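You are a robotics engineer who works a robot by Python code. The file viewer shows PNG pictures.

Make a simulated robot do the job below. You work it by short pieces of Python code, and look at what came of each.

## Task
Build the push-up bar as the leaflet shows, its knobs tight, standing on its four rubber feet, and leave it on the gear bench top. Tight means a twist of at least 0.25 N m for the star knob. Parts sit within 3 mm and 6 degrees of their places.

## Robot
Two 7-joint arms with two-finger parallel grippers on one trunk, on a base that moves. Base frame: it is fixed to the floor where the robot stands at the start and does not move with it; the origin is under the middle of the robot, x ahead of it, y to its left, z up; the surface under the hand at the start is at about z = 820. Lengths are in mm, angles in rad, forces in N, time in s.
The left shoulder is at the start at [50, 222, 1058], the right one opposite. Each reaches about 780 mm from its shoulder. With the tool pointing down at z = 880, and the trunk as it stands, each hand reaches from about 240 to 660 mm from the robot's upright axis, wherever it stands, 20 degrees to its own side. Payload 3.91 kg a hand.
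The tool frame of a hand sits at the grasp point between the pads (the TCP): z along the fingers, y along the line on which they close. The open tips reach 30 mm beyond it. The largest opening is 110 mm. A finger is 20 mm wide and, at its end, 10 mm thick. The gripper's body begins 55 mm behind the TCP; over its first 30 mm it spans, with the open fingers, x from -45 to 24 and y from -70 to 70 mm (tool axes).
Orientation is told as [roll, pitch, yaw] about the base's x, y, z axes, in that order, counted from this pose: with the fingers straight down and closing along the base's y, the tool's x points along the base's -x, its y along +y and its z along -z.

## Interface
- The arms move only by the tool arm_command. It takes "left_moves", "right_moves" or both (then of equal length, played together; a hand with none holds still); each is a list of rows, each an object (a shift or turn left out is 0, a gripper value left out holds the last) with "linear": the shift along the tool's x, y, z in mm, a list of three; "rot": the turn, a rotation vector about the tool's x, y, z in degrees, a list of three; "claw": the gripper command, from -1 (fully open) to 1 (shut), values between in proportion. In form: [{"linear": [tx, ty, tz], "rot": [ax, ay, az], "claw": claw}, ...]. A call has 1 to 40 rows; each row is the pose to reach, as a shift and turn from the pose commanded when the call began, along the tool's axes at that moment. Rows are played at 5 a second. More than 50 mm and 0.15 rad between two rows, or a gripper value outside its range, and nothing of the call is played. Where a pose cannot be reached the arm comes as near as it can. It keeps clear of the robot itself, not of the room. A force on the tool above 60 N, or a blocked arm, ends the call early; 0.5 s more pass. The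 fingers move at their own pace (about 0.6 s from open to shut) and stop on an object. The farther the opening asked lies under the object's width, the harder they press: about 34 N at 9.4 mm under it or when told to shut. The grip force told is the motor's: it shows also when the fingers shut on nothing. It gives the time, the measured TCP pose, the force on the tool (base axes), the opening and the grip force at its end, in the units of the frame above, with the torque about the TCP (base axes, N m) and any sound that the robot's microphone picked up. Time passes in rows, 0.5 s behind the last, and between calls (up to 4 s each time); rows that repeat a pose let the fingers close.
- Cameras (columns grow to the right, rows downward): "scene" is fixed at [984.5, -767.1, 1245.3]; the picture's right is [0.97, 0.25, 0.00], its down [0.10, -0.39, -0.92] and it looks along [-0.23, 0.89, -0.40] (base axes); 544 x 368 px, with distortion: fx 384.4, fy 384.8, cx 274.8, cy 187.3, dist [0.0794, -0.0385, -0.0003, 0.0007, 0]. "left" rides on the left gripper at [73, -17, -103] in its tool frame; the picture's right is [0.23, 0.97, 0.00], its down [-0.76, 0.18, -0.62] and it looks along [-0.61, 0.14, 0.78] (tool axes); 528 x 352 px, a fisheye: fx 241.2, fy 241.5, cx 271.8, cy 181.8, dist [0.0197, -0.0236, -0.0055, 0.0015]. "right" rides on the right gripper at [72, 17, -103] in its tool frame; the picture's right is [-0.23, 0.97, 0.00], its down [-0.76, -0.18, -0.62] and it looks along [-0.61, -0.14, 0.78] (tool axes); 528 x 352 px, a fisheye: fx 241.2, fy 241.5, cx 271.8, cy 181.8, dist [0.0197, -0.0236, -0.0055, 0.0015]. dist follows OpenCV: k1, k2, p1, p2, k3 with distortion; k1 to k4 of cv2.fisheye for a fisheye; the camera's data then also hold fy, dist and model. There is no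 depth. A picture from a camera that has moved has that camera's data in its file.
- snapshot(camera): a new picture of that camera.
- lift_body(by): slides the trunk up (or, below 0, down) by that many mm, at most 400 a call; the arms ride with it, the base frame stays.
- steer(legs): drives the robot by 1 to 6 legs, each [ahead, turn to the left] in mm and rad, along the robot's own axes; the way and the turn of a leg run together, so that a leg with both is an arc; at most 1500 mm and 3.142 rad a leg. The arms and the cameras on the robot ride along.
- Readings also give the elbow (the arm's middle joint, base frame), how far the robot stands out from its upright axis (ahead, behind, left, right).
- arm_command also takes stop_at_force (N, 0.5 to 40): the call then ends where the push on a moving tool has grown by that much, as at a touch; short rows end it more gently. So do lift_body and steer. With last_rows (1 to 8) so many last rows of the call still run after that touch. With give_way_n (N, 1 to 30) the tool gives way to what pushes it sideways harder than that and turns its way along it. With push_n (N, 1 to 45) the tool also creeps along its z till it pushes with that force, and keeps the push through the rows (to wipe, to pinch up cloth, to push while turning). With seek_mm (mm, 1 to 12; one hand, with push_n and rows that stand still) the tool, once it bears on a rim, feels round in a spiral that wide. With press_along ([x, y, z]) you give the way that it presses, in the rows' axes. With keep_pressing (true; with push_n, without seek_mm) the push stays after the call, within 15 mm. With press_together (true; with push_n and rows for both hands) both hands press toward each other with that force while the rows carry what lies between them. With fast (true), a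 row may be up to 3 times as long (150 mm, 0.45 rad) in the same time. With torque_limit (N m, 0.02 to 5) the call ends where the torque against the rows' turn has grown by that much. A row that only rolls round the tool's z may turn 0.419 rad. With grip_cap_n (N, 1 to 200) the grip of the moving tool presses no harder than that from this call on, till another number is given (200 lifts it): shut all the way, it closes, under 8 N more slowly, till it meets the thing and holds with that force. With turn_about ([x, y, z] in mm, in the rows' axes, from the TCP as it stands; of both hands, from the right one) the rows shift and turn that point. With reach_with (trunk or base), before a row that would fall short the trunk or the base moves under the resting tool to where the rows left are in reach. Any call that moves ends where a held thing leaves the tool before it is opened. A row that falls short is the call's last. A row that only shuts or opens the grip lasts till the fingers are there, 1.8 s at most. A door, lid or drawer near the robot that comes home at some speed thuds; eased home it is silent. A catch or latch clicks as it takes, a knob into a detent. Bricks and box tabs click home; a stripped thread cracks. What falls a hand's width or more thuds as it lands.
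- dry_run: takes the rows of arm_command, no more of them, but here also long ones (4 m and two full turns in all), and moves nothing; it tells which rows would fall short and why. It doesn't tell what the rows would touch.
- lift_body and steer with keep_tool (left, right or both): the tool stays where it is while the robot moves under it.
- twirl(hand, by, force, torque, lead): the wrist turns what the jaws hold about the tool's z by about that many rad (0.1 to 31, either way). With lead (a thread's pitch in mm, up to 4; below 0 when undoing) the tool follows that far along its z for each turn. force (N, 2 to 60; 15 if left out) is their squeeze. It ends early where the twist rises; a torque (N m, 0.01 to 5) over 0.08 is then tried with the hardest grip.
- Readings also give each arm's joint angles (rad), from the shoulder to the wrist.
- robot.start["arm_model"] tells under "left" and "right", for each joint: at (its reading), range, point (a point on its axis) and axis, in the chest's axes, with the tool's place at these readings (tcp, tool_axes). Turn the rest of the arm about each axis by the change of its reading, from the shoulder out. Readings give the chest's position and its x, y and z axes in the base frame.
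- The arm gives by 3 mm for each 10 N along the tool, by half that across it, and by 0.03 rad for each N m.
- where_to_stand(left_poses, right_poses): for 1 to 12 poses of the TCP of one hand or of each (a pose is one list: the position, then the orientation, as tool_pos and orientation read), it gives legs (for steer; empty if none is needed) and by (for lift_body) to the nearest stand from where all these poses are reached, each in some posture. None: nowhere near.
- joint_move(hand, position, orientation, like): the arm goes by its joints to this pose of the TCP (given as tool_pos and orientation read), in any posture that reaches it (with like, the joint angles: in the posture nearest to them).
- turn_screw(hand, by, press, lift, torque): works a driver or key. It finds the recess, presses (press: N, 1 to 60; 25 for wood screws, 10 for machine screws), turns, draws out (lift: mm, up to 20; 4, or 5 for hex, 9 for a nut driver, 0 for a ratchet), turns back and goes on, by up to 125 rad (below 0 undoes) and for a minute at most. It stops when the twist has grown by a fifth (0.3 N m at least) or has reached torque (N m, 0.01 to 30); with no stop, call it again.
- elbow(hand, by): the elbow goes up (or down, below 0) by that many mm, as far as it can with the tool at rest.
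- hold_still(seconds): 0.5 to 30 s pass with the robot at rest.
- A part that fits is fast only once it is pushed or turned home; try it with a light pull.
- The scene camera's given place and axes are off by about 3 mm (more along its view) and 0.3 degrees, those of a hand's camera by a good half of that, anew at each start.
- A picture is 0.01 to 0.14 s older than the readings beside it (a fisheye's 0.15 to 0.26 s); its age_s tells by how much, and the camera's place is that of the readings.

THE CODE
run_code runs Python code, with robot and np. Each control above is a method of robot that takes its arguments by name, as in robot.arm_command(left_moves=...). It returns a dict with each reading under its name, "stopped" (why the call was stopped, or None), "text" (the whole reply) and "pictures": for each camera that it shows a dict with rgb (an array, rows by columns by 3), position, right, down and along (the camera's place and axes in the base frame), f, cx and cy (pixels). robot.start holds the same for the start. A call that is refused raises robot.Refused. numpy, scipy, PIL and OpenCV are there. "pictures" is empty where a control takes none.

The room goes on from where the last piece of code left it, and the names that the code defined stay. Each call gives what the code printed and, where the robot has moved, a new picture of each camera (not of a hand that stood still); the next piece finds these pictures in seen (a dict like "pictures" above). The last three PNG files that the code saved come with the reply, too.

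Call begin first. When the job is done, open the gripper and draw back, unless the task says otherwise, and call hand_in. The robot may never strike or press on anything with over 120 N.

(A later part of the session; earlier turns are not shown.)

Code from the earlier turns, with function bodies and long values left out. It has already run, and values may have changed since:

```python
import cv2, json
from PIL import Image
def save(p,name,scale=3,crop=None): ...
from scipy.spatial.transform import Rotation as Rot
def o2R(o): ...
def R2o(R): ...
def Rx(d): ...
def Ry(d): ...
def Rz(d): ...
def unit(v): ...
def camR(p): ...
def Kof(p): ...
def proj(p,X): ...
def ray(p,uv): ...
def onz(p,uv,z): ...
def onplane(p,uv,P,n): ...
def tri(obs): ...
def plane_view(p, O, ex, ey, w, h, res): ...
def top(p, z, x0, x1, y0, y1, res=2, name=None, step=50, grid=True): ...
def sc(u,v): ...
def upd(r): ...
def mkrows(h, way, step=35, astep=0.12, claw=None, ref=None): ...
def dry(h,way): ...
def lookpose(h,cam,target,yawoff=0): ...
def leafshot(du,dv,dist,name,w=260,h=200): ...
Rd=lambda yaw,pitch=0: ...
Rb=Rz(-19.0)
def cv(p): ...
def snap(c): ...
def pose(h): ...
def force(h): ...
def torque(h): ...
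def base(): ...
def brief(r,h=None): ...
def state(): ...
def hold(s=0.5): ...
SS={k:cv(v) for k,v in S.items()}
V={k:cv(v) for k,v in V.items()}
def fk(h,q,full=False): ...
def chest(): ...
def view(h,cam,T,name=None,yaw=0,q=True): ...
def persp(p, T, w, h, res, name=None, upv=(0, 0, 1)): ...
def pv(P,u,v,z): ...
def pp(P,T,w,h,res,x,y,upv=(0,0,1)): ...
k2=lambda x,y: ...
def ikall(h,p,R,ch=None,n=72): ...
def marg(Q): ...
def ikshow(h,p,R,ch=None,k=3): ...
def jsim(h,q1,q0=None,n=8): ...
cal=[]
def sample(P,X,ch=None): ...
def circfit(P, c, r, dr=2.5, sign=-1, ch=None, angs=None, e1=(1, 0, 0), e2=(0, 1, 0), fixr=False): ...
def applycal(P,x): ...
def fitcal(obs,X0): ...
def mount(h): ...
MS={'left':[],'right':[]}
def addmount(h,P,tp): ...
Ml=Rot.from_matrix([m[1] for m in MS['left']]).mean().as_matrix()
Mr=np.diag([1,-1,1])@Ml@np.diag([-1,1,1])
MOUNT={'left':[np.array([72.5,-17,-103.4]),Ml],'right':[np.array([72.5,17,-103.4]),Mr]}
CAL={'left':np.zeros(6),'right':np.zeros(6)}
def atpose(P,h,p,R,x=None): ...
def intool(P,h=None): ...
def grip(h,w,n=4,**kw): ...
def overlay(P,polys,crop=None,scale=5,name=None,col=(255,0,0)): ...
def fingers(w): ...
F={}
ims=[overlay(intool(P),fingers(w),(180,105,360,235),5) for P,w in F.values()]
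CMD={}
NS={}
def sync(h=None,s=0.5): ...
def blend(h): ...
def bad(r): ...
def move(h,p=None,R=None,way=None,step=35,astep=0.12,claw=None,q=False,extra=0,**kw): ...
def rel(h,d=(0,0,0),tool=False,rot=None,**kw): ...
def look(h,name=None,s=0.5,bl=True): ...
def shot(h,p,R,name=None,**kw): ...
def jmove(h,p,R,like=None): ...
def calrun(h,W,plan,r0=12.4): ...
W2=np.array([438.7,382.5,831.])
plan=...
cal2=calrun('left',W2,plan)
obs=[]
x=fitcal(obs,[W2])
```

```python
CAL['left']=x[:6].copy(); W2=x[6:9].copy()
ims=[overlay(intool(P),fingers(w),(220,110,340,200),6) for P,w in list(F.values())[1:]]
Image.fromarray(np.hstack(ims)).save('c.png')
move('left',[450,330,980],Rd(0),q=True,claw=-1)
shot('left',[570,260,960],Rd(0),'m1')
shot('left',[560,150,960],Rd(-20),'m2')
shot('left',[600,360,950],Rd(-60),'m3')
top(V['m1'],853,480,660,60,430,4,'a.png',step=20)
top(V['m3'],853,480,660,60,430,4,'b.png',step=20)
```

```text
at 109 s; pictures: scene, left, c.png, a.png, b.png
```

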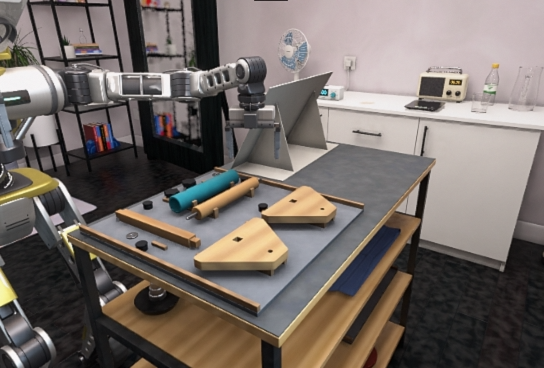

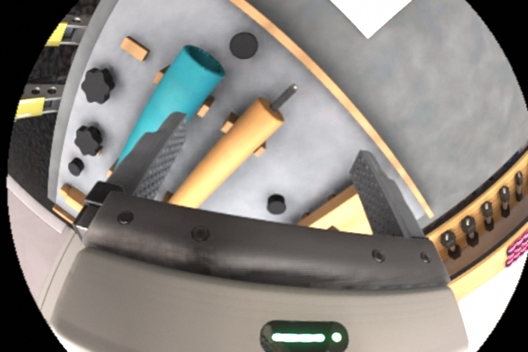

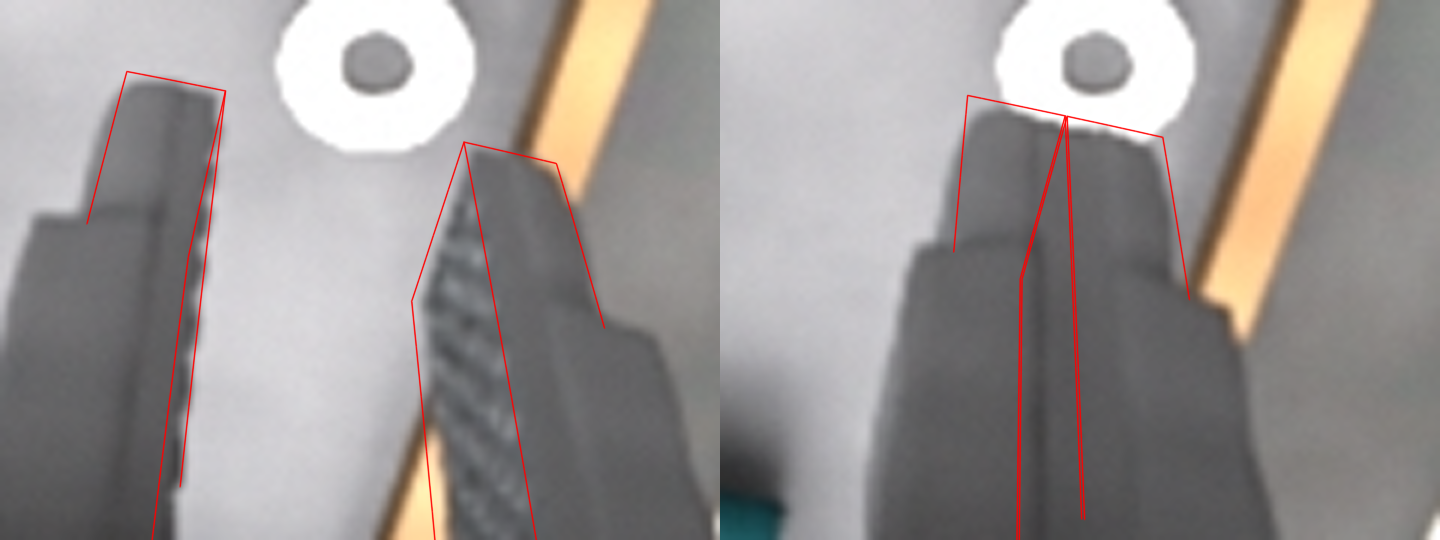

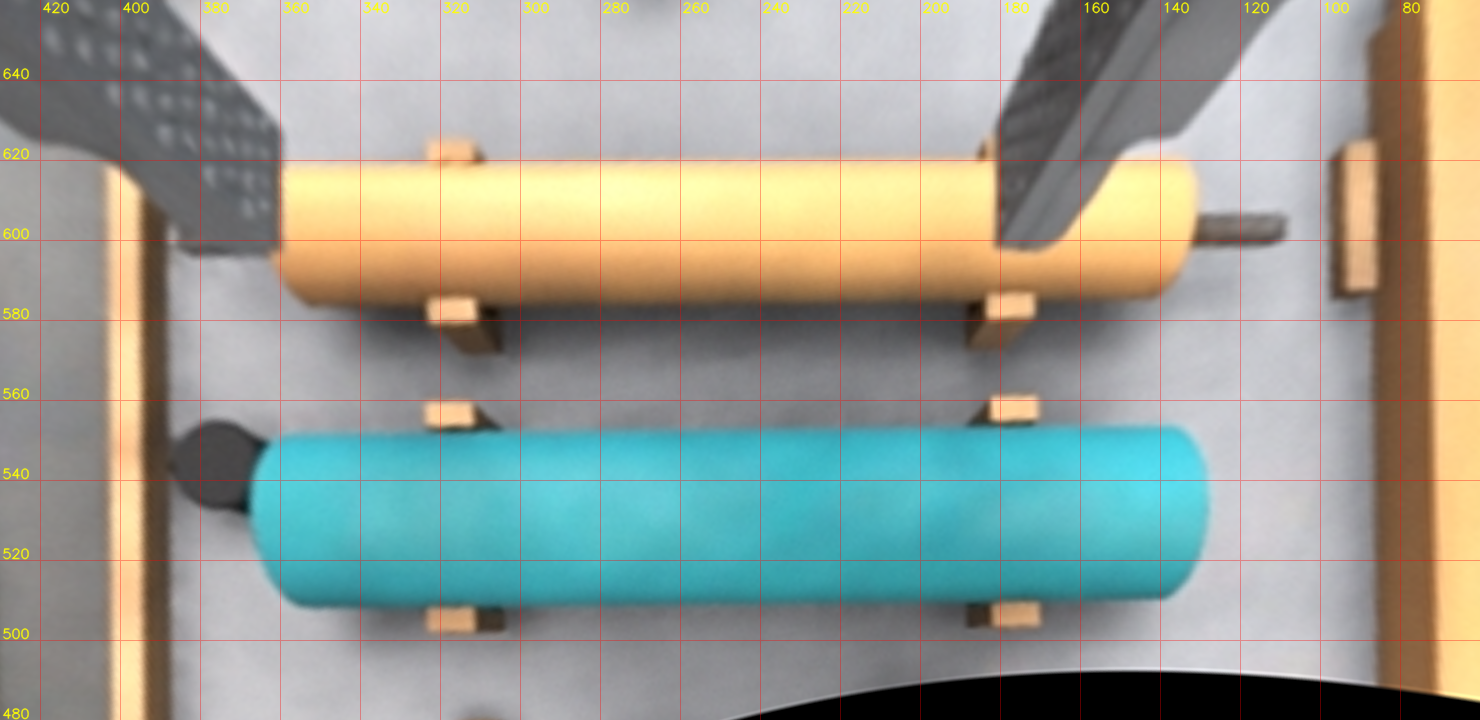

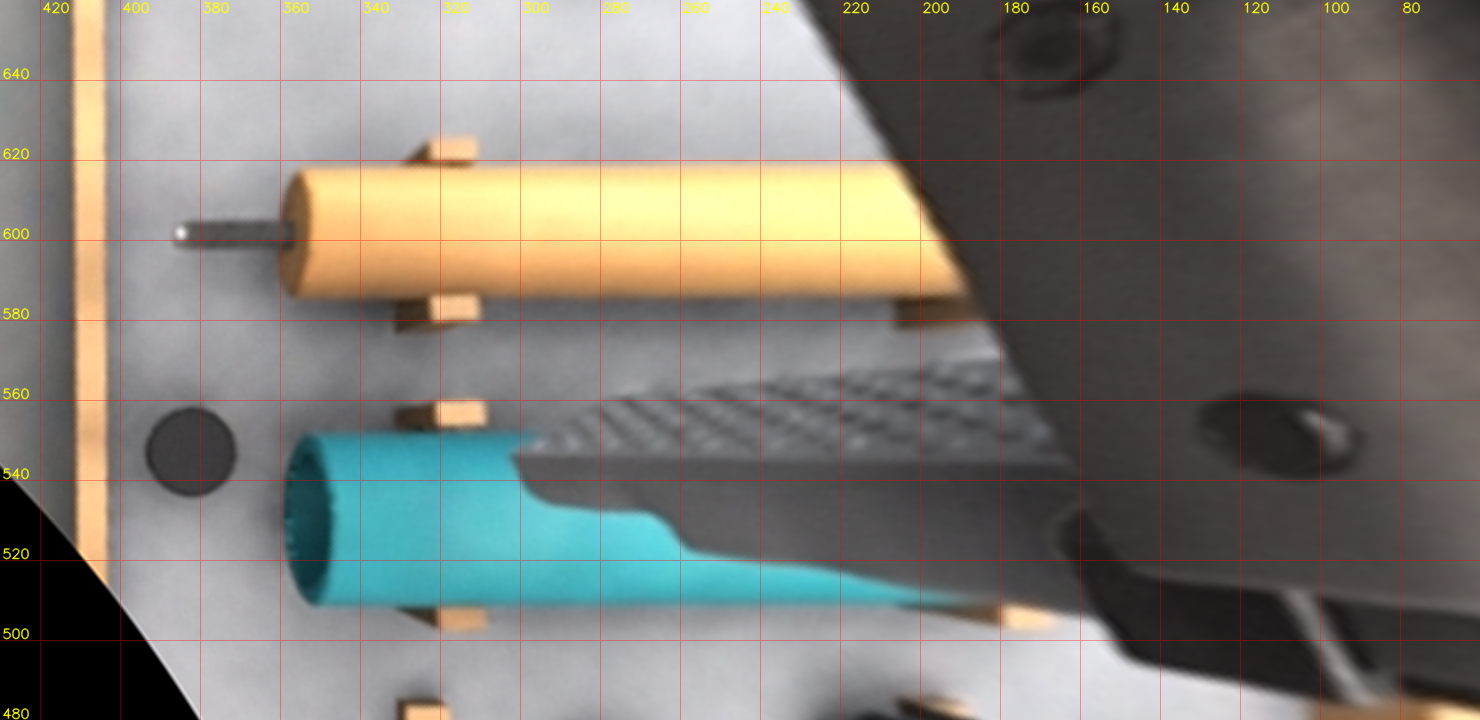

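```python
move('left',way=[([520,330,1000],Rd(-20)),([400,330,1020],Rd(0))],q=True)
sync()
P=shot('right',[540,20,960],Rd(10),'m4')
top(P,831,390,720,-60,200,4,'a.png',step=20)
top(V['m2'],850,390,720,-60,200,4,'b.png',step=20)
state()
```

```text
base [40.84  1.48  0.26] out [549.0, 293.0, 565.0, 293.0] trunk [-320.0, 162.0] chest [  40.23   -0.43 1078.7 ]
left [1.55, 1.232, -1.075, 1.97, 1.766, -2.009, 0.777] elbow [ 205.23  498.68 1086.6 ]
right [1.806, 0.077, -1.7, 1.136, -1.312, 1.569, -2.265] elbow [ 383.2  -221.83 1145.8 ]
at 114 s; pictures: scene, right, left, a.png, b.png
```

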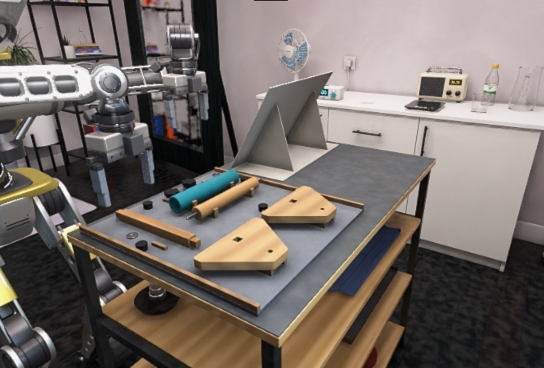

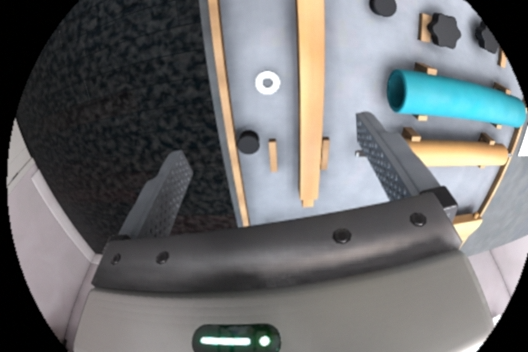

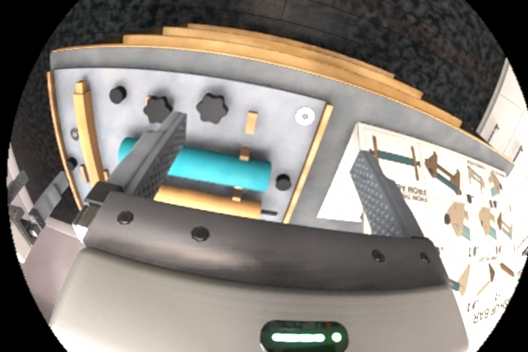

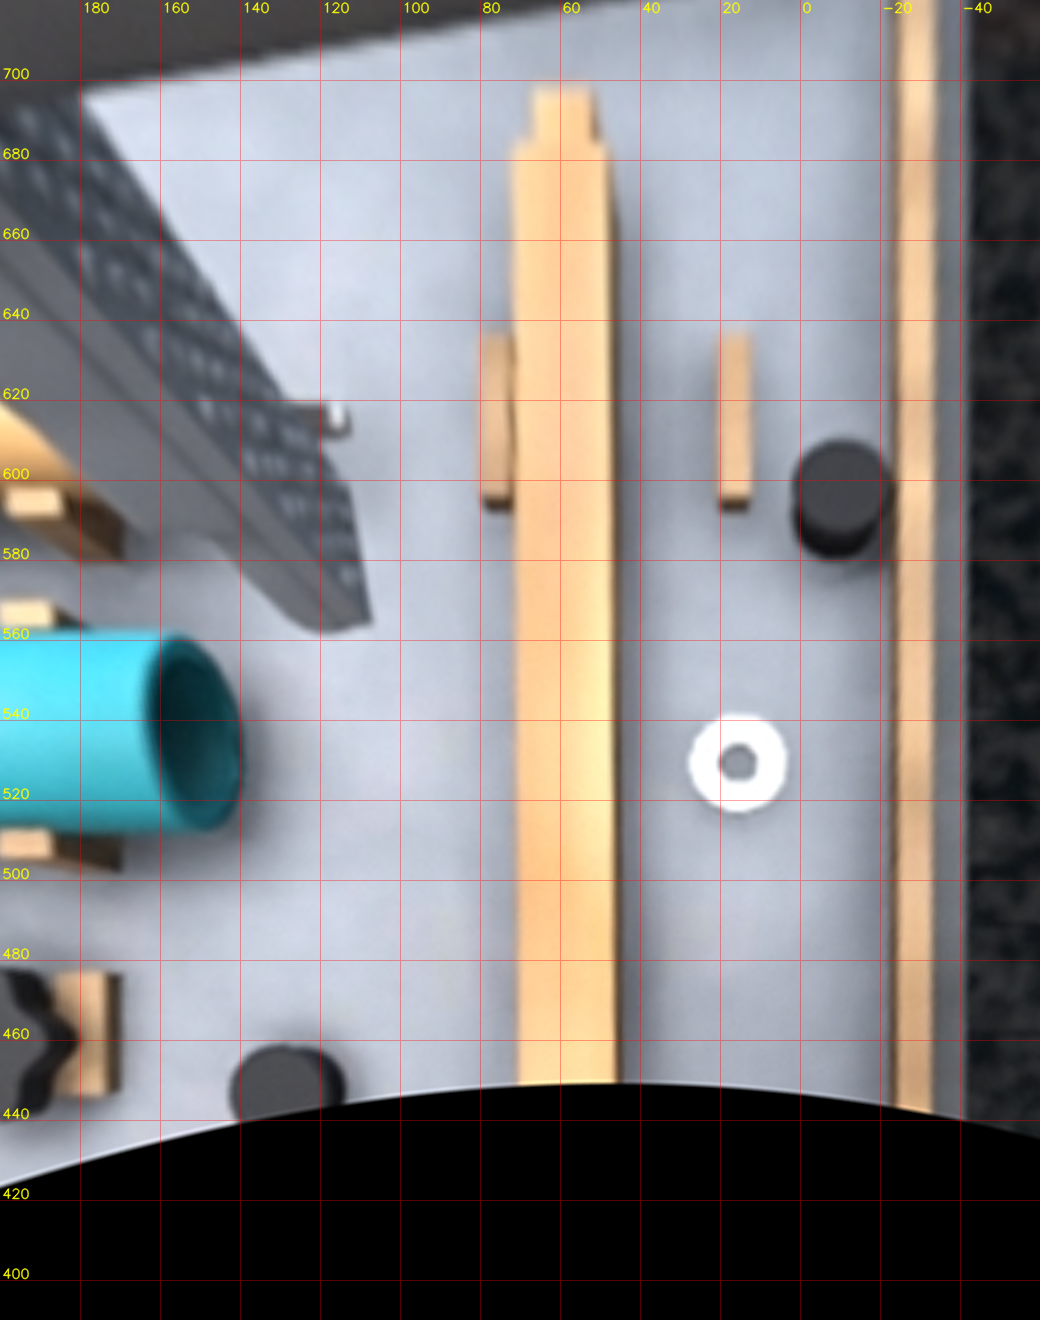

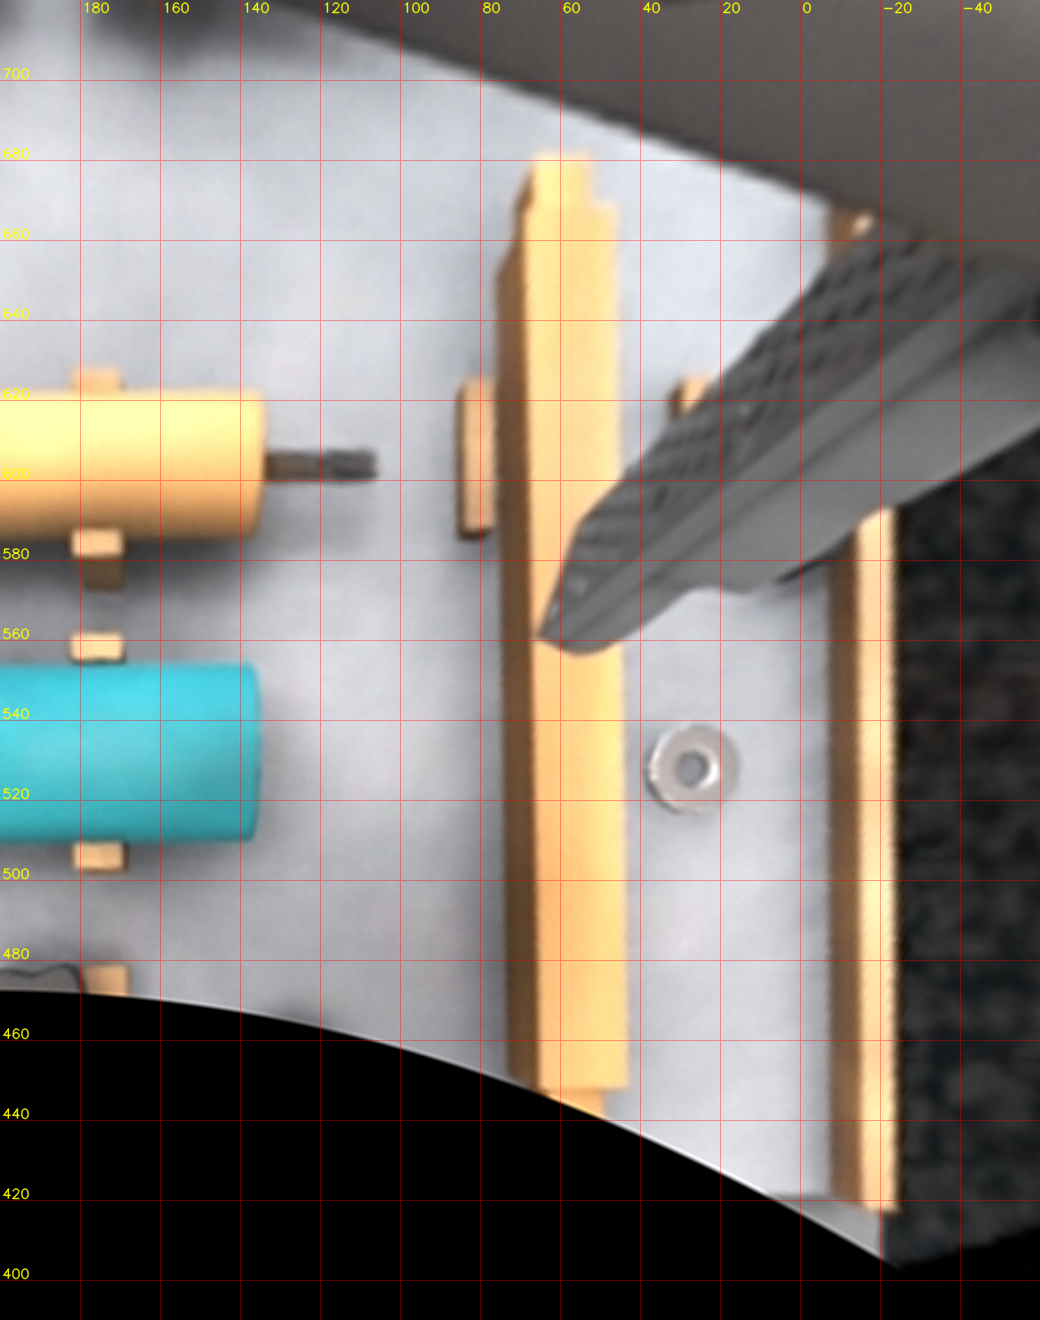

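```python
W1=np.array([529.5,15.5,831.5])
grip('right',70); sync('right')
plan=[([0,0,65],y,0) for y in (30,-15,-60,-105,-150,-195)]+[([0,0,120],y,0) for y in (-130,-60,10)]+[([-20,0,70],0,-25),([10,0,80],0,12),([-20,-20,75],30,-25)]
cal3=calrun('right',W1,plan)
obs=[]
for P in cal3:
    c,r,e=circfit(P,W1,12.2); c2,r2,e2=circfit(P,c,4.7,2,+1)
    print(c,round(r,2),round(e,2),c2,round(r2,2),'meas-cmd',P['meas'][0]-P['tcp'],P['cmeas']-P['position'],np.degrees(Rot.from_matrix(P['meas'][1]@P['Rt'].T).as_rotvec()))
    obs.append((P,proj(P,(c+c2)/2),0))
x=fitcal(obs,[W1])
ims=[top(P,831.5,W1[0]-25,W1[0]+25,W1[1]-25,W1[1]+25,5,step=10) for P in cal3]
Image.fromarray(np.vstack([np.hstack(ims[:6]),np.hstack(ims[6:])])).save('a.png')
```

```text
right p [542.3  18.6 960.4] z [ 0. -0. -1.] x [-0.98 -0.17 -0.  ] F [-0.6  0.5 -0.4] T [-0.01  0.02  0.  ] w 70.1 g 0.0
[532.47  14.8  831.5 ] 12.05 0.1 [532.2   14.64 831.5 ] 4.82 meas-cmd [-1.17 -0.9   1.6 ] [-0.97  1.33  1.3 ] [ 0.11 -0.07  0.12]
[532.    13.94 831.5 ] 11.98 0.08 [531.92  13.98 831.5 ] 4.87 meas-cmd [-2.15 -0.5   0.2 ] [-1.49  0.33  0.7 ] [-0.21  0.11 -0.09]
[529.35  17.04 831.5 ] 10.14 0.6 [530.11  15.65 831.5 ] 4.93 meas-cmd [-2.   -0.34  0.7 ] [-1.84  1.19  0.7 ] [-0.07 -0.11 -0.13]
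[530.04  17.78 831.5 ] 11.75 0.13 [530.1   17.93 831.5 ] 4.92 meas-cmd [-1.43 -0.14  1.  ] [-1.7   1.46  1.9 ] [-0.07 -0.04  0.07]
[531.78  19.01 831.5 ] 11.88 0.09 [532.17  19.16 831.5 ] 5.06 meas-cmd [-1.71 -0.24  0.5 ] [-3.43  1.34  0.2 ] [-0.11  0.07 -0.19]
[529.64  14.12 831.5 ] 15.96 1.13 [531.2   12.42 831.5 ] 3.72 meas-cmd [-2.93  0.82 -0.1 ] [-2.47  1.65  0.  ] [ 0.1   0.15 -0.01]
[531.3   19.16 831.5 ] 11.59 0.14 [531.38  19.3  831.5 ] 4.98 meas-cmd [-1.09  0.72  1.7 ] [-1.35  0.55  1.1 ] [-0.09  0.15 -0.2 ]
[530.93  16.52 831.5 ] 11.5 0.26 [530.84  16.42 831.5 ] 4.93 meas-cmd [-2.83  0.23  0.2 ] [-2.31  0.39  1.1 ] [ 0.01 -0.13 -0.07]
[532.81  12.89 831.5 ] 12.08 0.11 [532.6   12.74 831.5 ] 4.78 meas-cmd [-2.39  0.8   0.3 ] [-1.95  0.28  1.4 ] [ 0.18 -0.03  0.  ]
[531.73  13.07 831.5 ] 12.14 0.13 [531.56  13.22 831.5 ] 4.63 meas-cmd [-2.44  1.3   1.4 ] [-2.35 -0.78  2.03] [ 0.21 -0.04 -0.04]
[532.85  12.85 831.5 ] 11.94 0.09 [532.57  12.89 831.5 ] 4.99 meas-cmd [-2.12  2.01 -0.1 ] [-1.19  1.1   0.49] [ 0.06  0.15 -0.21]
[528.61  17.53 831.5 ] 14.91 1.1 [530.75  16.17 831.5 ] 5.77 meas-cmd [-2.87  0.74 -0.5 ] [-2.65  1.12  2.43] [ 0.17  0.12 -0.25]
cal [-2.32 -0.63  4.   -0.43  0.05 -0.12] +- [0.86 0.48 1.15 0.13 0.14 0.18]
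[[531.59  15.8  831.64]] [0.08 0.08 0.51]
res px [[-0.04  0.29  0.55  1.46  2.39 -5.44  1.34 -1.18  1.32  1.62  1.53 -3.56]
 [-0.5  -1.46  1.18  1.18  1.43  0.04  1.37  0.41 -1.61 -1.19 -2.03  1.07]]
at 148 s; pictures: scene, right, a.png
```

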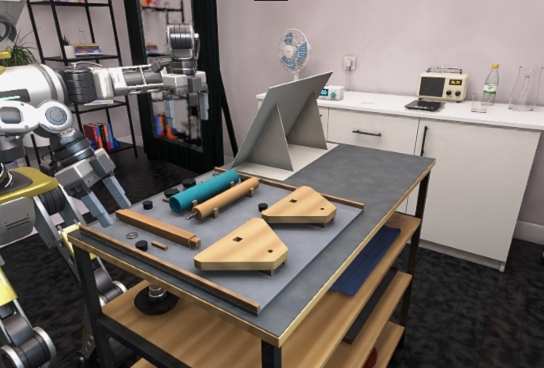

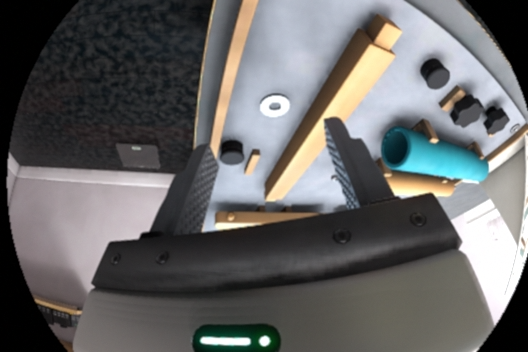

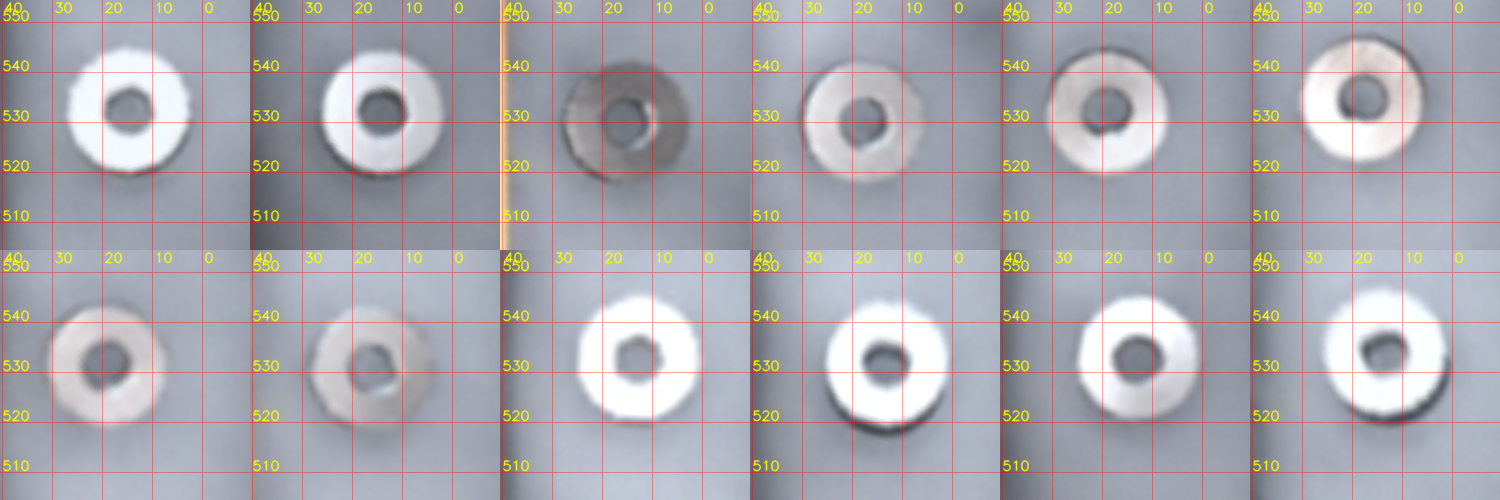

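```python
obs=[]
for i,P in enumerate(cal3):
    g={2:[530.2,15.4],5:[534.5,18],11:[533.8,13.5]}.get(i,[531.5,16])
    if i==2: c=np.array([530.1,15.3,831.5]); c2=c
    else:
        c2,r2,e2=circfit(P,list(g)+[831.5],4.8,2,+1)
        if i in(5,11): c,r,e=circfit(P,c2,12,1.5)
        else: c,r,e=circfit(P,W1,12.2); c2,r2,e2=circfit(P,c,4.7,2,+1)
    print(i,c,c2); obs.append((P,proj(P,(c+c2)/2),0))
x=fitcal(obs,[W1]); CAL['right']=x[:6].copy()
W1=x[6:9]+np.mean([P['meas'][0]-P['tcp'] for P in cal3],0); print(W1)
move('right',[480,-60,960],Rd(0),q=True)
FR={}
for w in (25,0):
    r=grip('right',w,6); P=snap('right'); P['hand']='right'; FR[w]=(P,r['right_grip_width'])
ims=[overlay(intool(P),fingers(w),(200,110,330,200),6) for P,w in FR.values()]
Image.fromarray(np.hstack(ims)).save('c.png')
grip('right',60)
```

```text
0 [532.47  14.8  831.5 ] [532.2   14.64 831.5 ]
1 [532.    13.94 831.5 ] [531.92  13.98 831.5 ]
2 [530.1  15.3 831.5] [530.1  15.3 831.5]
3 [530.04  17.78 831.5 ] [530.1   17.93 831.5 ]
4 [531.78  19.01 831.5 ] [532.17  19.16 831.5 ]
5 [534.36  18.14 831.5 ] [534.79  17.86 831.5 ]
6 [531.3   19.16 831.5 ] [531.38  19.3  831.5 ]
7 [530.93  16.52 831.5 ] [530.84  16.42 831.5 ]
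8 [532.81  12.89 831.5 ] [532.6   12.74 831.5 ]
9 [531.73  13.07 831.5 ] [531.56  13.22 831.5 ]
10 [532.85  12.85 831.5 ] [532.57  12.89 831.5 ]
11 [533.98  13.51 831.5 ] [533.78  13.44 831.5 ]
cal [-0.46  2.15  0.37 -0.15 -0.11 -0.01] +- [0.87 0.5  1.16 0.13 0.14 0.18]
[[532.88  16.27 831.34]] [0.09 0.08 0.52]
res px [[-1.84 -0.33  0.29  0.66  0.31 -0.53  0.42 -1.09  0.59  0.71  0.71  0.21]
 [ 1.02 -0.47 -0.29 -0.06 -0.2   0.7   0.34  0.55 -0.21 -0.01 -0.77 -0.56]]
[530.78  16.65 831.92]
right p [478.3 -58.4 959.1] z [ 0.    0.01 -1.  ] x [-1.  0. -0.] F [ 0.2 -0.5 -0.3] T [-0.    0.01 -0.01] w 25.3 g 0.1
right p [478.3 -58.4 959.1] z [ 0.    0.01 -1.  ] x [-1.  0. -0.] F [-0.1  0.8 -0.9] T [0.02 0.01 0.03] w 0.0 g 24.5
right p [478.3 -58.4 959.1] z [ 0.    0.01 -1.  ] x [-1.  0. -0.] F [0.2 0.5 0.4] T [ 0.01  0.03 -0.01] w 60.3 g 0.2
at 154 s; pictures: scene, right, c.png
```

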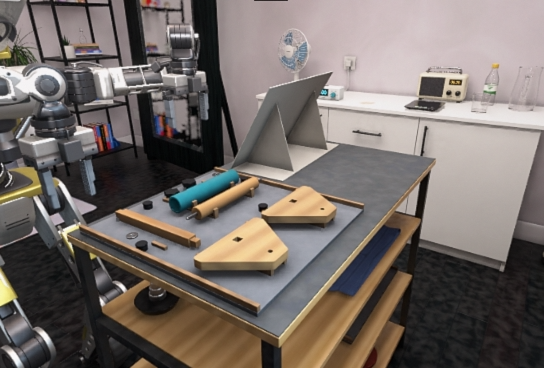

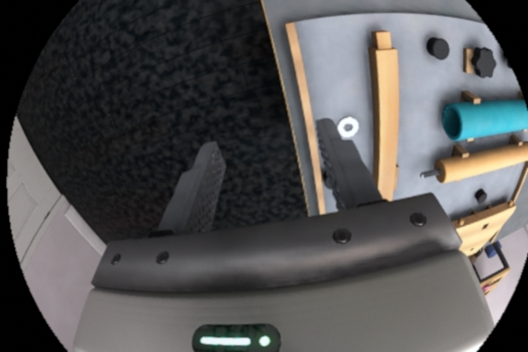

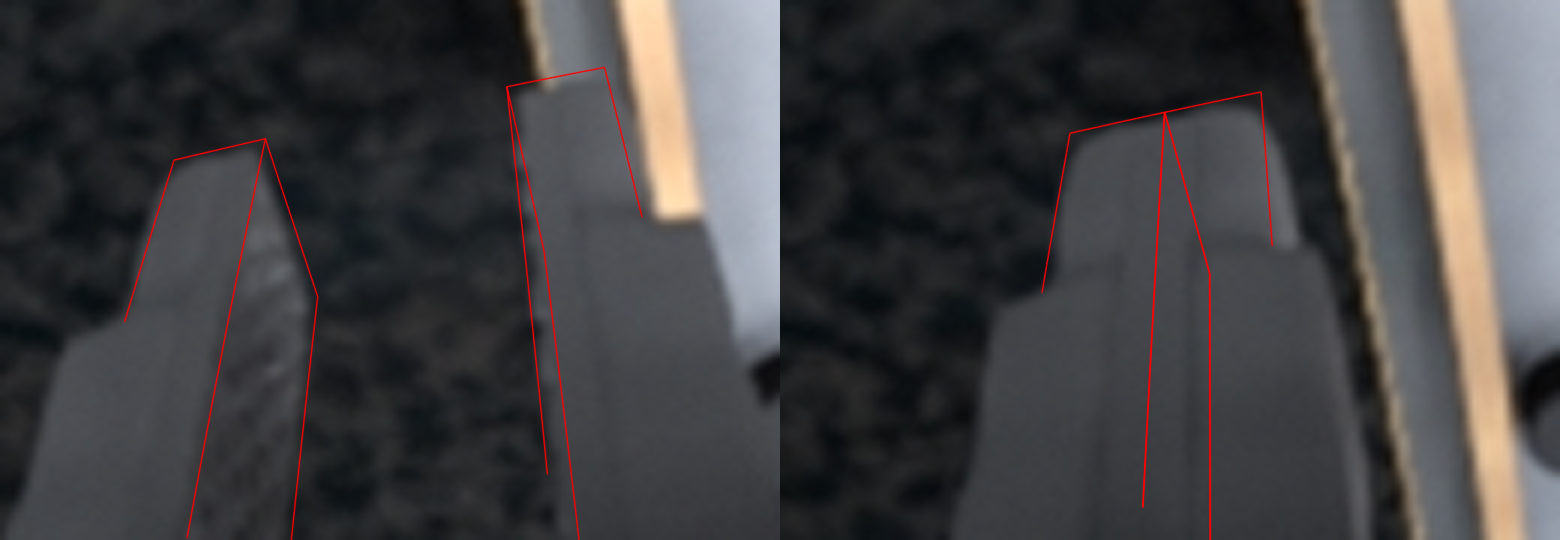

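```python
move('right',[430,-150,1020],Rd(0),q=True); sync()
cl=lambda w: float(np.clip(1-2*w/110,-1,1))
move('left',way=[([439,370,950],Rd(-90)),([439,382.4,876],None)],claw=cl(36))
P=look('left','w2')
c,r,e=circfit(P,W2,12.1); c2,r2,e2=circfit(P,c,4.8,2,+1); print(c,r,e,c2,r2,e2,CMD['left'][0])
top(P,831.5,400,480,340,420,10,'a.png',step=10)
```

```text
left p [438.4 382.5 876.4] z [-0.  0. -1.] x [0. 1. 0.] F [0.2 0.4 0. ] T [-0.02 -0.04  0.02] w 36.4 g 0.0
[439.78 382.18 831.48] 11.33443250822912 0.299655870025898 [439.84 381.8  831.48] 4.775849671755557 0.05113789492827747 [438.83 382.32 876.2 ]
at 160 s; pictures: scene, right, left, a.png
```

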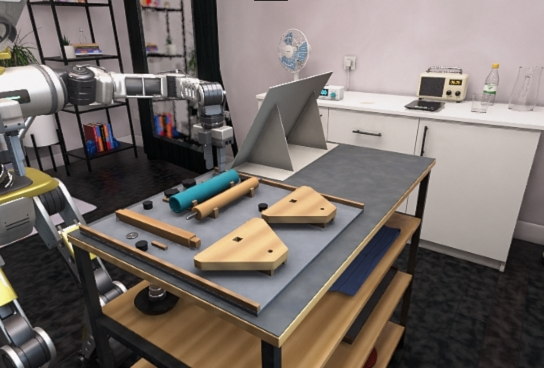

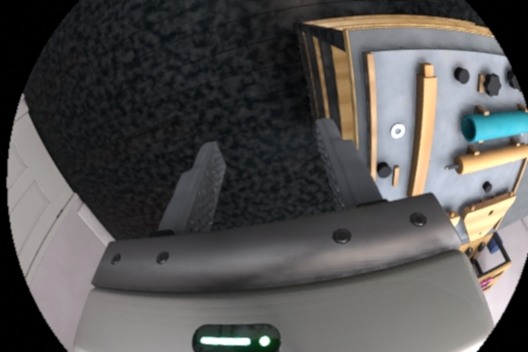

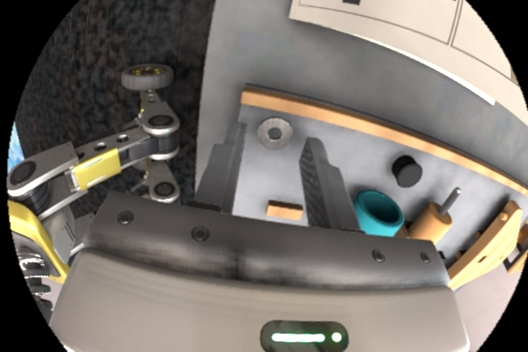

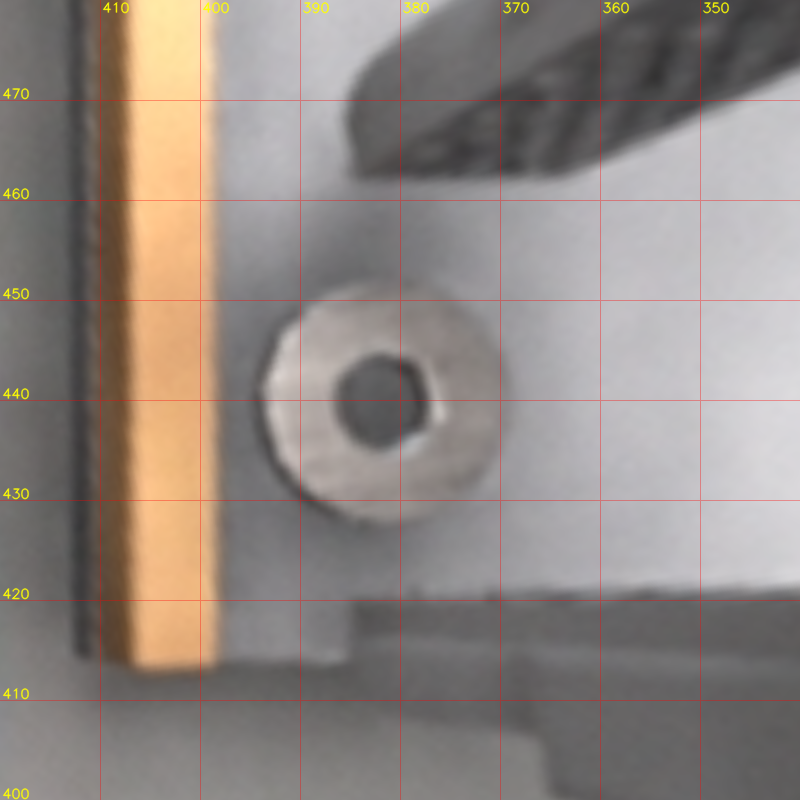

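```python
move('left',[439.8,381.6,866],q=True); hold(0.5)
r=move('left',[439.8,381.6,853],step=1.0,stop_at_force=2.5)
r=hold(0.6); brief(r,'left')
```

```text
left p [440.  380.6 859.6] z [-0.  0. -1.] x [0. 1. 0.] F [0.5 0.6 0.5] T [0.03 0.01 0.  ] w 36.4 g 0.1
STOPPED: stopped in row 10 (left hand): the force on the tool changed by as much as was asked; the commanded pose now lies on the row's line, as far along as the tool got
  | stopped in row 10 (left hand): the force on the tool changed by as much as was asked; the commanded pose now lies on the row's line, as far along as the tool got
left p [439.7 382.5 858. ] z [ 0.  0. -1.] x [0. 1. 0.] F [-0.6 -0.5  0. ] T [ 0.02 -0.   -0.01] w 36.4 g 0.1
at 164 s; pictures: scene, left
```

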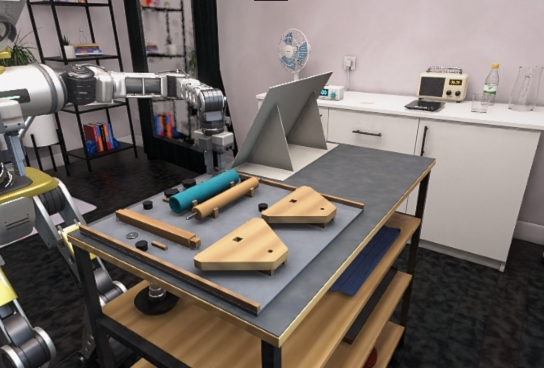

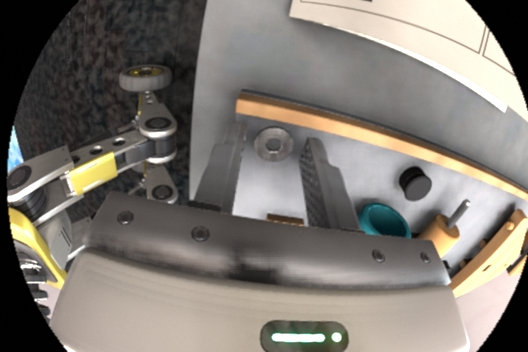

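```python
def touch(h,d,f=2.5,step=1.0,q=False,**kw):
    p0,R=CMD[h]; d=np.array(d,float)
    rows=mkrows(h,[(p0+d,R)],step,ref=CMD[h]); assert len(rows)<=40
    r=upd(robot.arm_command(**{h+'_moves':rows},stop_at_force=f,**kw)); st=r.get('stopped'); p1=pose(h)[0]
    if 'out of reach' in r['text']: brief(r,h)
    r2=hold(0.6); p2=pose(h)[0]
    if st:
        u=unit(d); CMD[h]=(p0+u*(((p1+p2)/2-p0)@u),R)
    else: CMD[h]=(p0+d,R)
    if not q: print('touch:', 'STOP '+st[:90] if st else 'no contact', 'cmd',CMD[h][0].round(1)); brief(r2,h)
    return bool(st)
def meanF(h,s=1.0):
    hold(s); return force(h)
CMD['left']=(np.array([439.8,381.6,858.7]),Rd(-90))
for i in range(3):
    rel('left',[0,0,-0.3],q=True); f=meanF('left'); print(CMD['left'][0],f)
    if f[2]>1.0: break
```

```text
[439.8 381.6 858.4] [-0.66 -0.54 -0.4 ]
[439.8 381.6 858.1] [-0.91 -0.74  2.6 ]
at 167 s; pictures: scene
```

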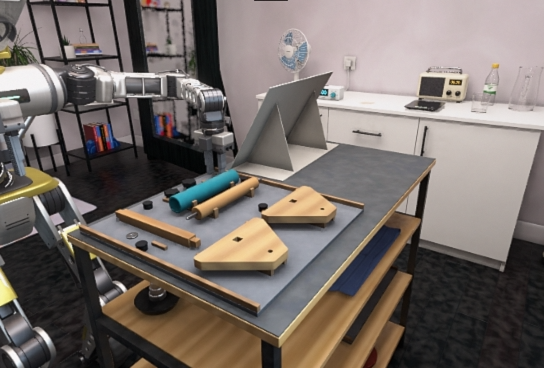

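```python
rel('left',[0,0,0.35],q=True)
grip('left',0,8,grip_cap_n=15)
rel('left',[0,0,25],step=6)
P=look('left'); T=intool(P)
c2,r2,e2=circfit(T,[0,0,28],4.8,2,+1); print(c2,r2,e2)
Image.fromarray(plane_view(T,[0,0,28],[0,1,0],[-1,0,0],60,50,14)).save('a.png')
```

```text
left p [439.3 384.1 859.1] z [ 0.  0. -1.] x [0. 1. 0.] F [-0.3  0.1  0.2] T [-0.02 -0.01 -0.02] w 21.6 g 13.7
left p [439.3 382.6 883.6] z [ 0.  0. -1.] x [0. 1. 0.] F [1.1 0.1 0.3] T [ 0.03 -0.01  0.03] w 0.9 g 0.1
[ 0.18  1.03 28.  ] 3.43915197977896 0.4749649368460911
at 172 s; pictures: scene, left, a.png
```

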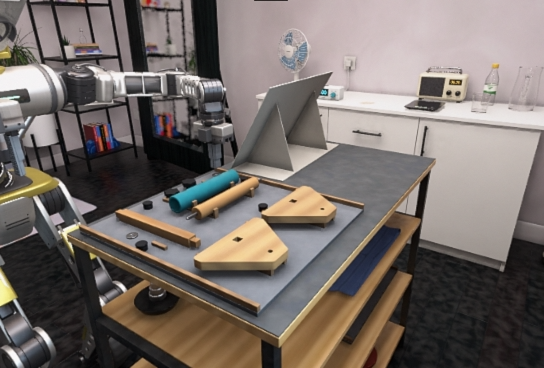

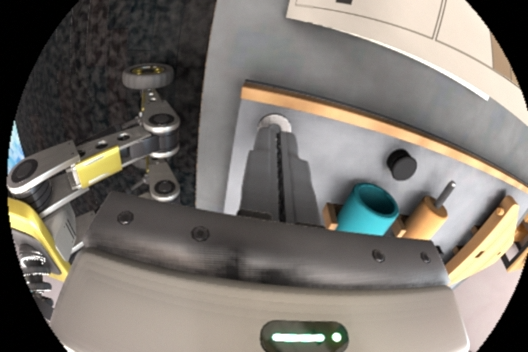

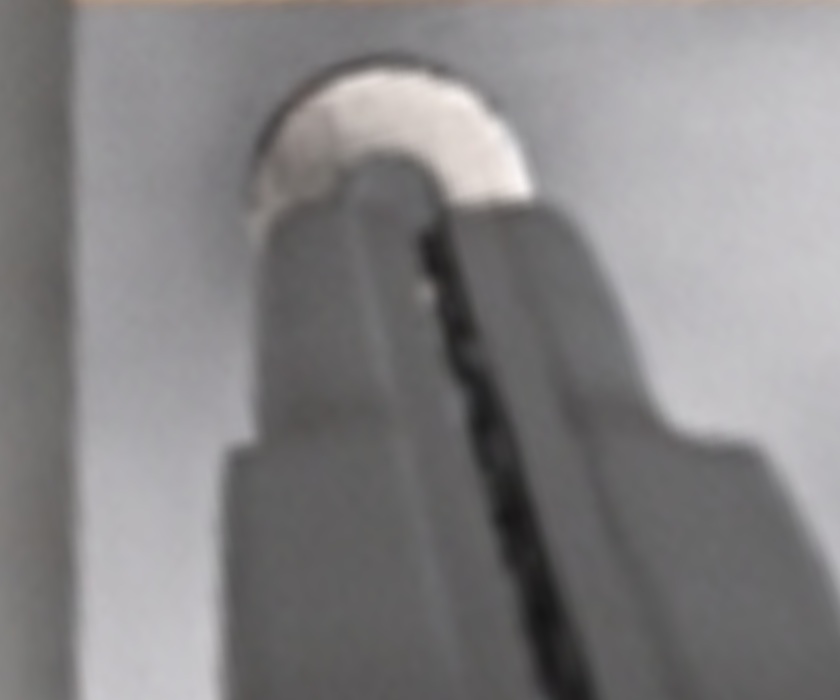

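```python
grip('left',34,6)
move('left',[439.8,381.6,868],q=True)
P=look('left')
c2,r2,e2=circfit(P,[439.8,381.6,831],4.8,2,+1); print(c2,r2,e2,CMD['left'][0])
top(P,831,415,465,355,405,12,'a.png',step=10)
```

```text
left p [439.3 382.6 883.6] z [ 0.  0. -1.] x [0. 1. 0.] F [0.2 0.2 0.3] T [-0.01  0.03 -0.01] w 33.9 g 0.0
[440.04 380.51 831.  ] 4.799484482035369 0.09731583239337249 [439.56 381.82 868.37]
at 174 s; pictures: scene, left, a.png
```

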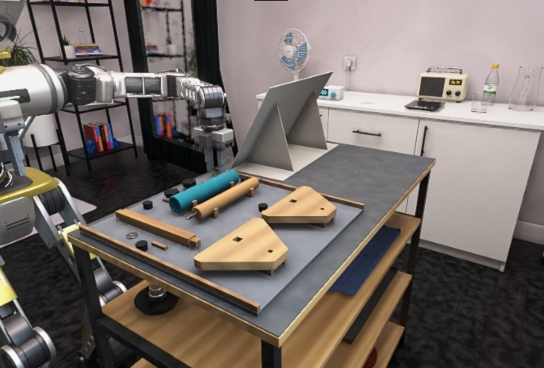

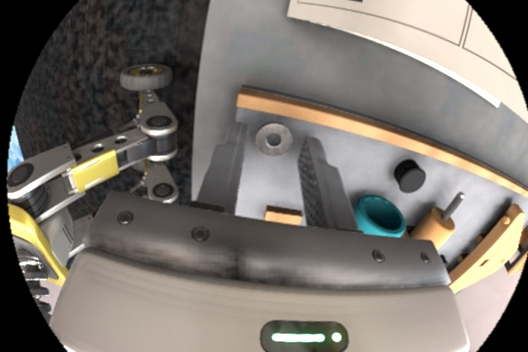

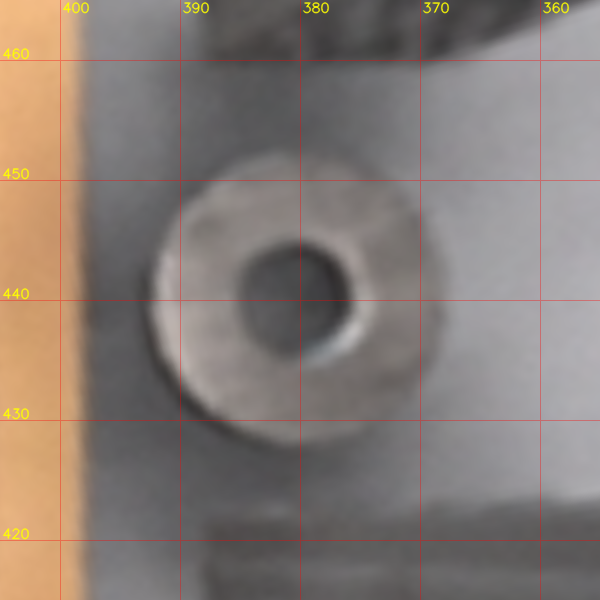

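```python
def settle_to(h,f0,d=(0,0,-1),st=0.25,n=10,q=False):
    d=unit(d)
    for i in range(n):
        f=meanF(h,0.8); fn=-f@d
        if not q: print('  ',CMD[h][0].round(1),f.round(1))
        if fn>=f0: return True
        rel(h,d*st,q=True)
    return False
move('left',[440.0,380.4,862],q=True); hold(0.5)
touch('left',[0,0,-7],2.5,0.7)
settle_to('left',2.5)
grip('left',18,10,grip_cap_n=4)
print(meanF('left'))
for dz in (1,1,2,4):
    rel('left',[0,0,dz],step=0.5,extra=1)
P=look('left'); T=intool(P)
c2,r2,e2=circfit(T,[0,0,28],4.8,2,+1); print(c2,r2,e2)
Image.fromarray(plane_view(T,[0,0,28],[0,1,0],[-1,0,0],60,50,14)).save('a.png')
```

```text
touch: STOP stopped in row 8 (left hand): the force on the tool changed by as much as was asked; the c cmd [440.  380.4 859.2]
left p [440.  380.1 859.2] z [ 0.  0. -1.] x [0. 1. 0.] F [ 0.2 -0.2  0. ] T [-0.01 -0.04  0.02] w 33.9 g 0.0
   [440.  380.4 859.2] [ 0.1  0.4 -0.7]
   [440.  380.4 859. ] [-0.1  0.1  2. ]
   [440.  380.4 858.7] [-0.1 -0.3  2.6]
left p [440.2 380.  859.2] z [ 0.  0. -1.] x [0. 1. 0.] F [-0.7 -0.5  3.1] T [ 0.02  0.05 -0.03] w 21.8 g 3.7
[0.51 0.07 2.  ]
left p [440.1 380.  859.2] z [ 0.  0. -1.] x [0. 1. 0.] F [ 0.9 -0.4 -0.3] T [ 0.02 -0.03  0.01] w 21.8 g 4.0
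left p [440.2 380.  860.3] z [ 0.  0. -1.] x [0. 1. 0.] F [ 0.1 -0.6  0.4] T [-0.02 -0.02  0.  ] w 21.8 g 4.2
left p [441.1 380.7 862.5] z [ 0.  0. -1.] x [0. 1. 0.] F [-0.2 -0.6 -0.1] T [ 0.04  0.   -0.02] w 21.8 g 3.9
left p [440.7 379.8 864.8] z [ 0.  0. -1.] x [0. 1. 0.] F [0.5 0.7 0. ] T [0.   0.   0.02] w 21.8 g 3.9
[ 0.71  0.23 28.  ] 4.623399129513595 0.07512572366553183
at 190 s; pictures: scene, left, a.png
```

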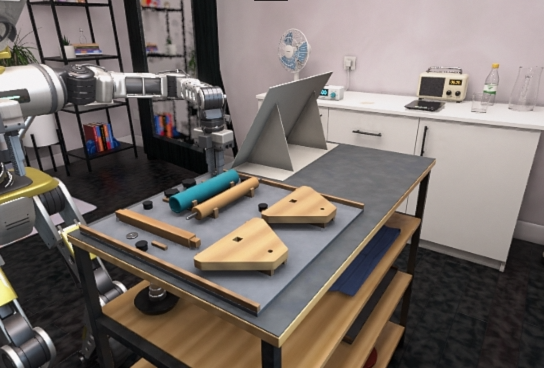

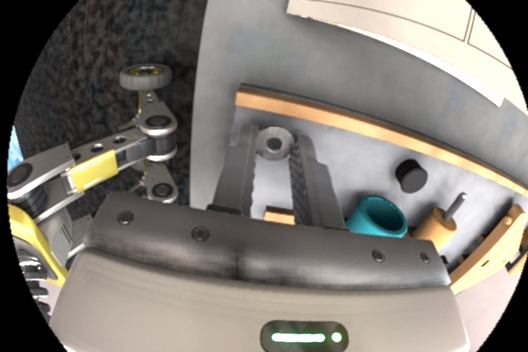

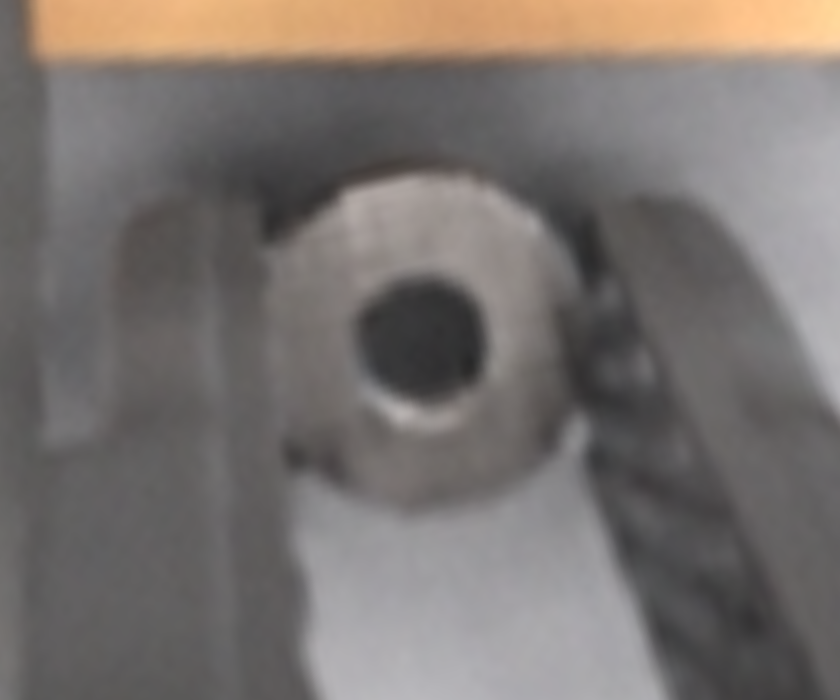

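```python
move('left',[440,380.4,915],step=10)
move('left',[485,105,915],step=20)
P=look('left'); T=intool(P)
print(circfit(T,[0,0,28],4.8,2,+1))
move('left',[485,105,864],step=10)
state()
```

```text
left p [439.2 381.6 915.1] z [ 0.  0. -1.] x [0. 1. 0.] F [-0.4  0.4  0.3] T [-0.02 -0.02 -0.01] w 21.8 g 4.3
left p [482.9 104.8 914.8] z [ 0.  0. -1.] x [0. 1. 0.] F [-1.4 -0.4  0.1] T [-0.    0.01  0.  ] w 21.8 g 3.8
(array([ 0.93, -0.08, 28.  ]), np.float64(5.057765744878522), np.float64(0.10008530643603253))
left p [484.9 105.6 864.1] z [ 0.  0. -1.] x [0. 1. 0.] F [-0.3 -0.5 -0.2] T [-0.01 -0.01  0.02] w 21.8 g 3.8
base [40.84  1.48  0.26] out [501.0, 293.0, 421.0, 470.0] trunk [-323.0, 160.0] chest [  39.62    0.11 1081.8 ]
left [1.346, 0.534, -1.374, 1.716, 1.389, -1.677, -0.424] elbow [ 350.99  360.09 1025.4 ]
right [1.988, 0.749, -1.637, 1.927, -1.206, 1.667, -1.948] elbow [ 303.59 -410.53 1175.6 ]
at 197 s; pictures: scene, left
```

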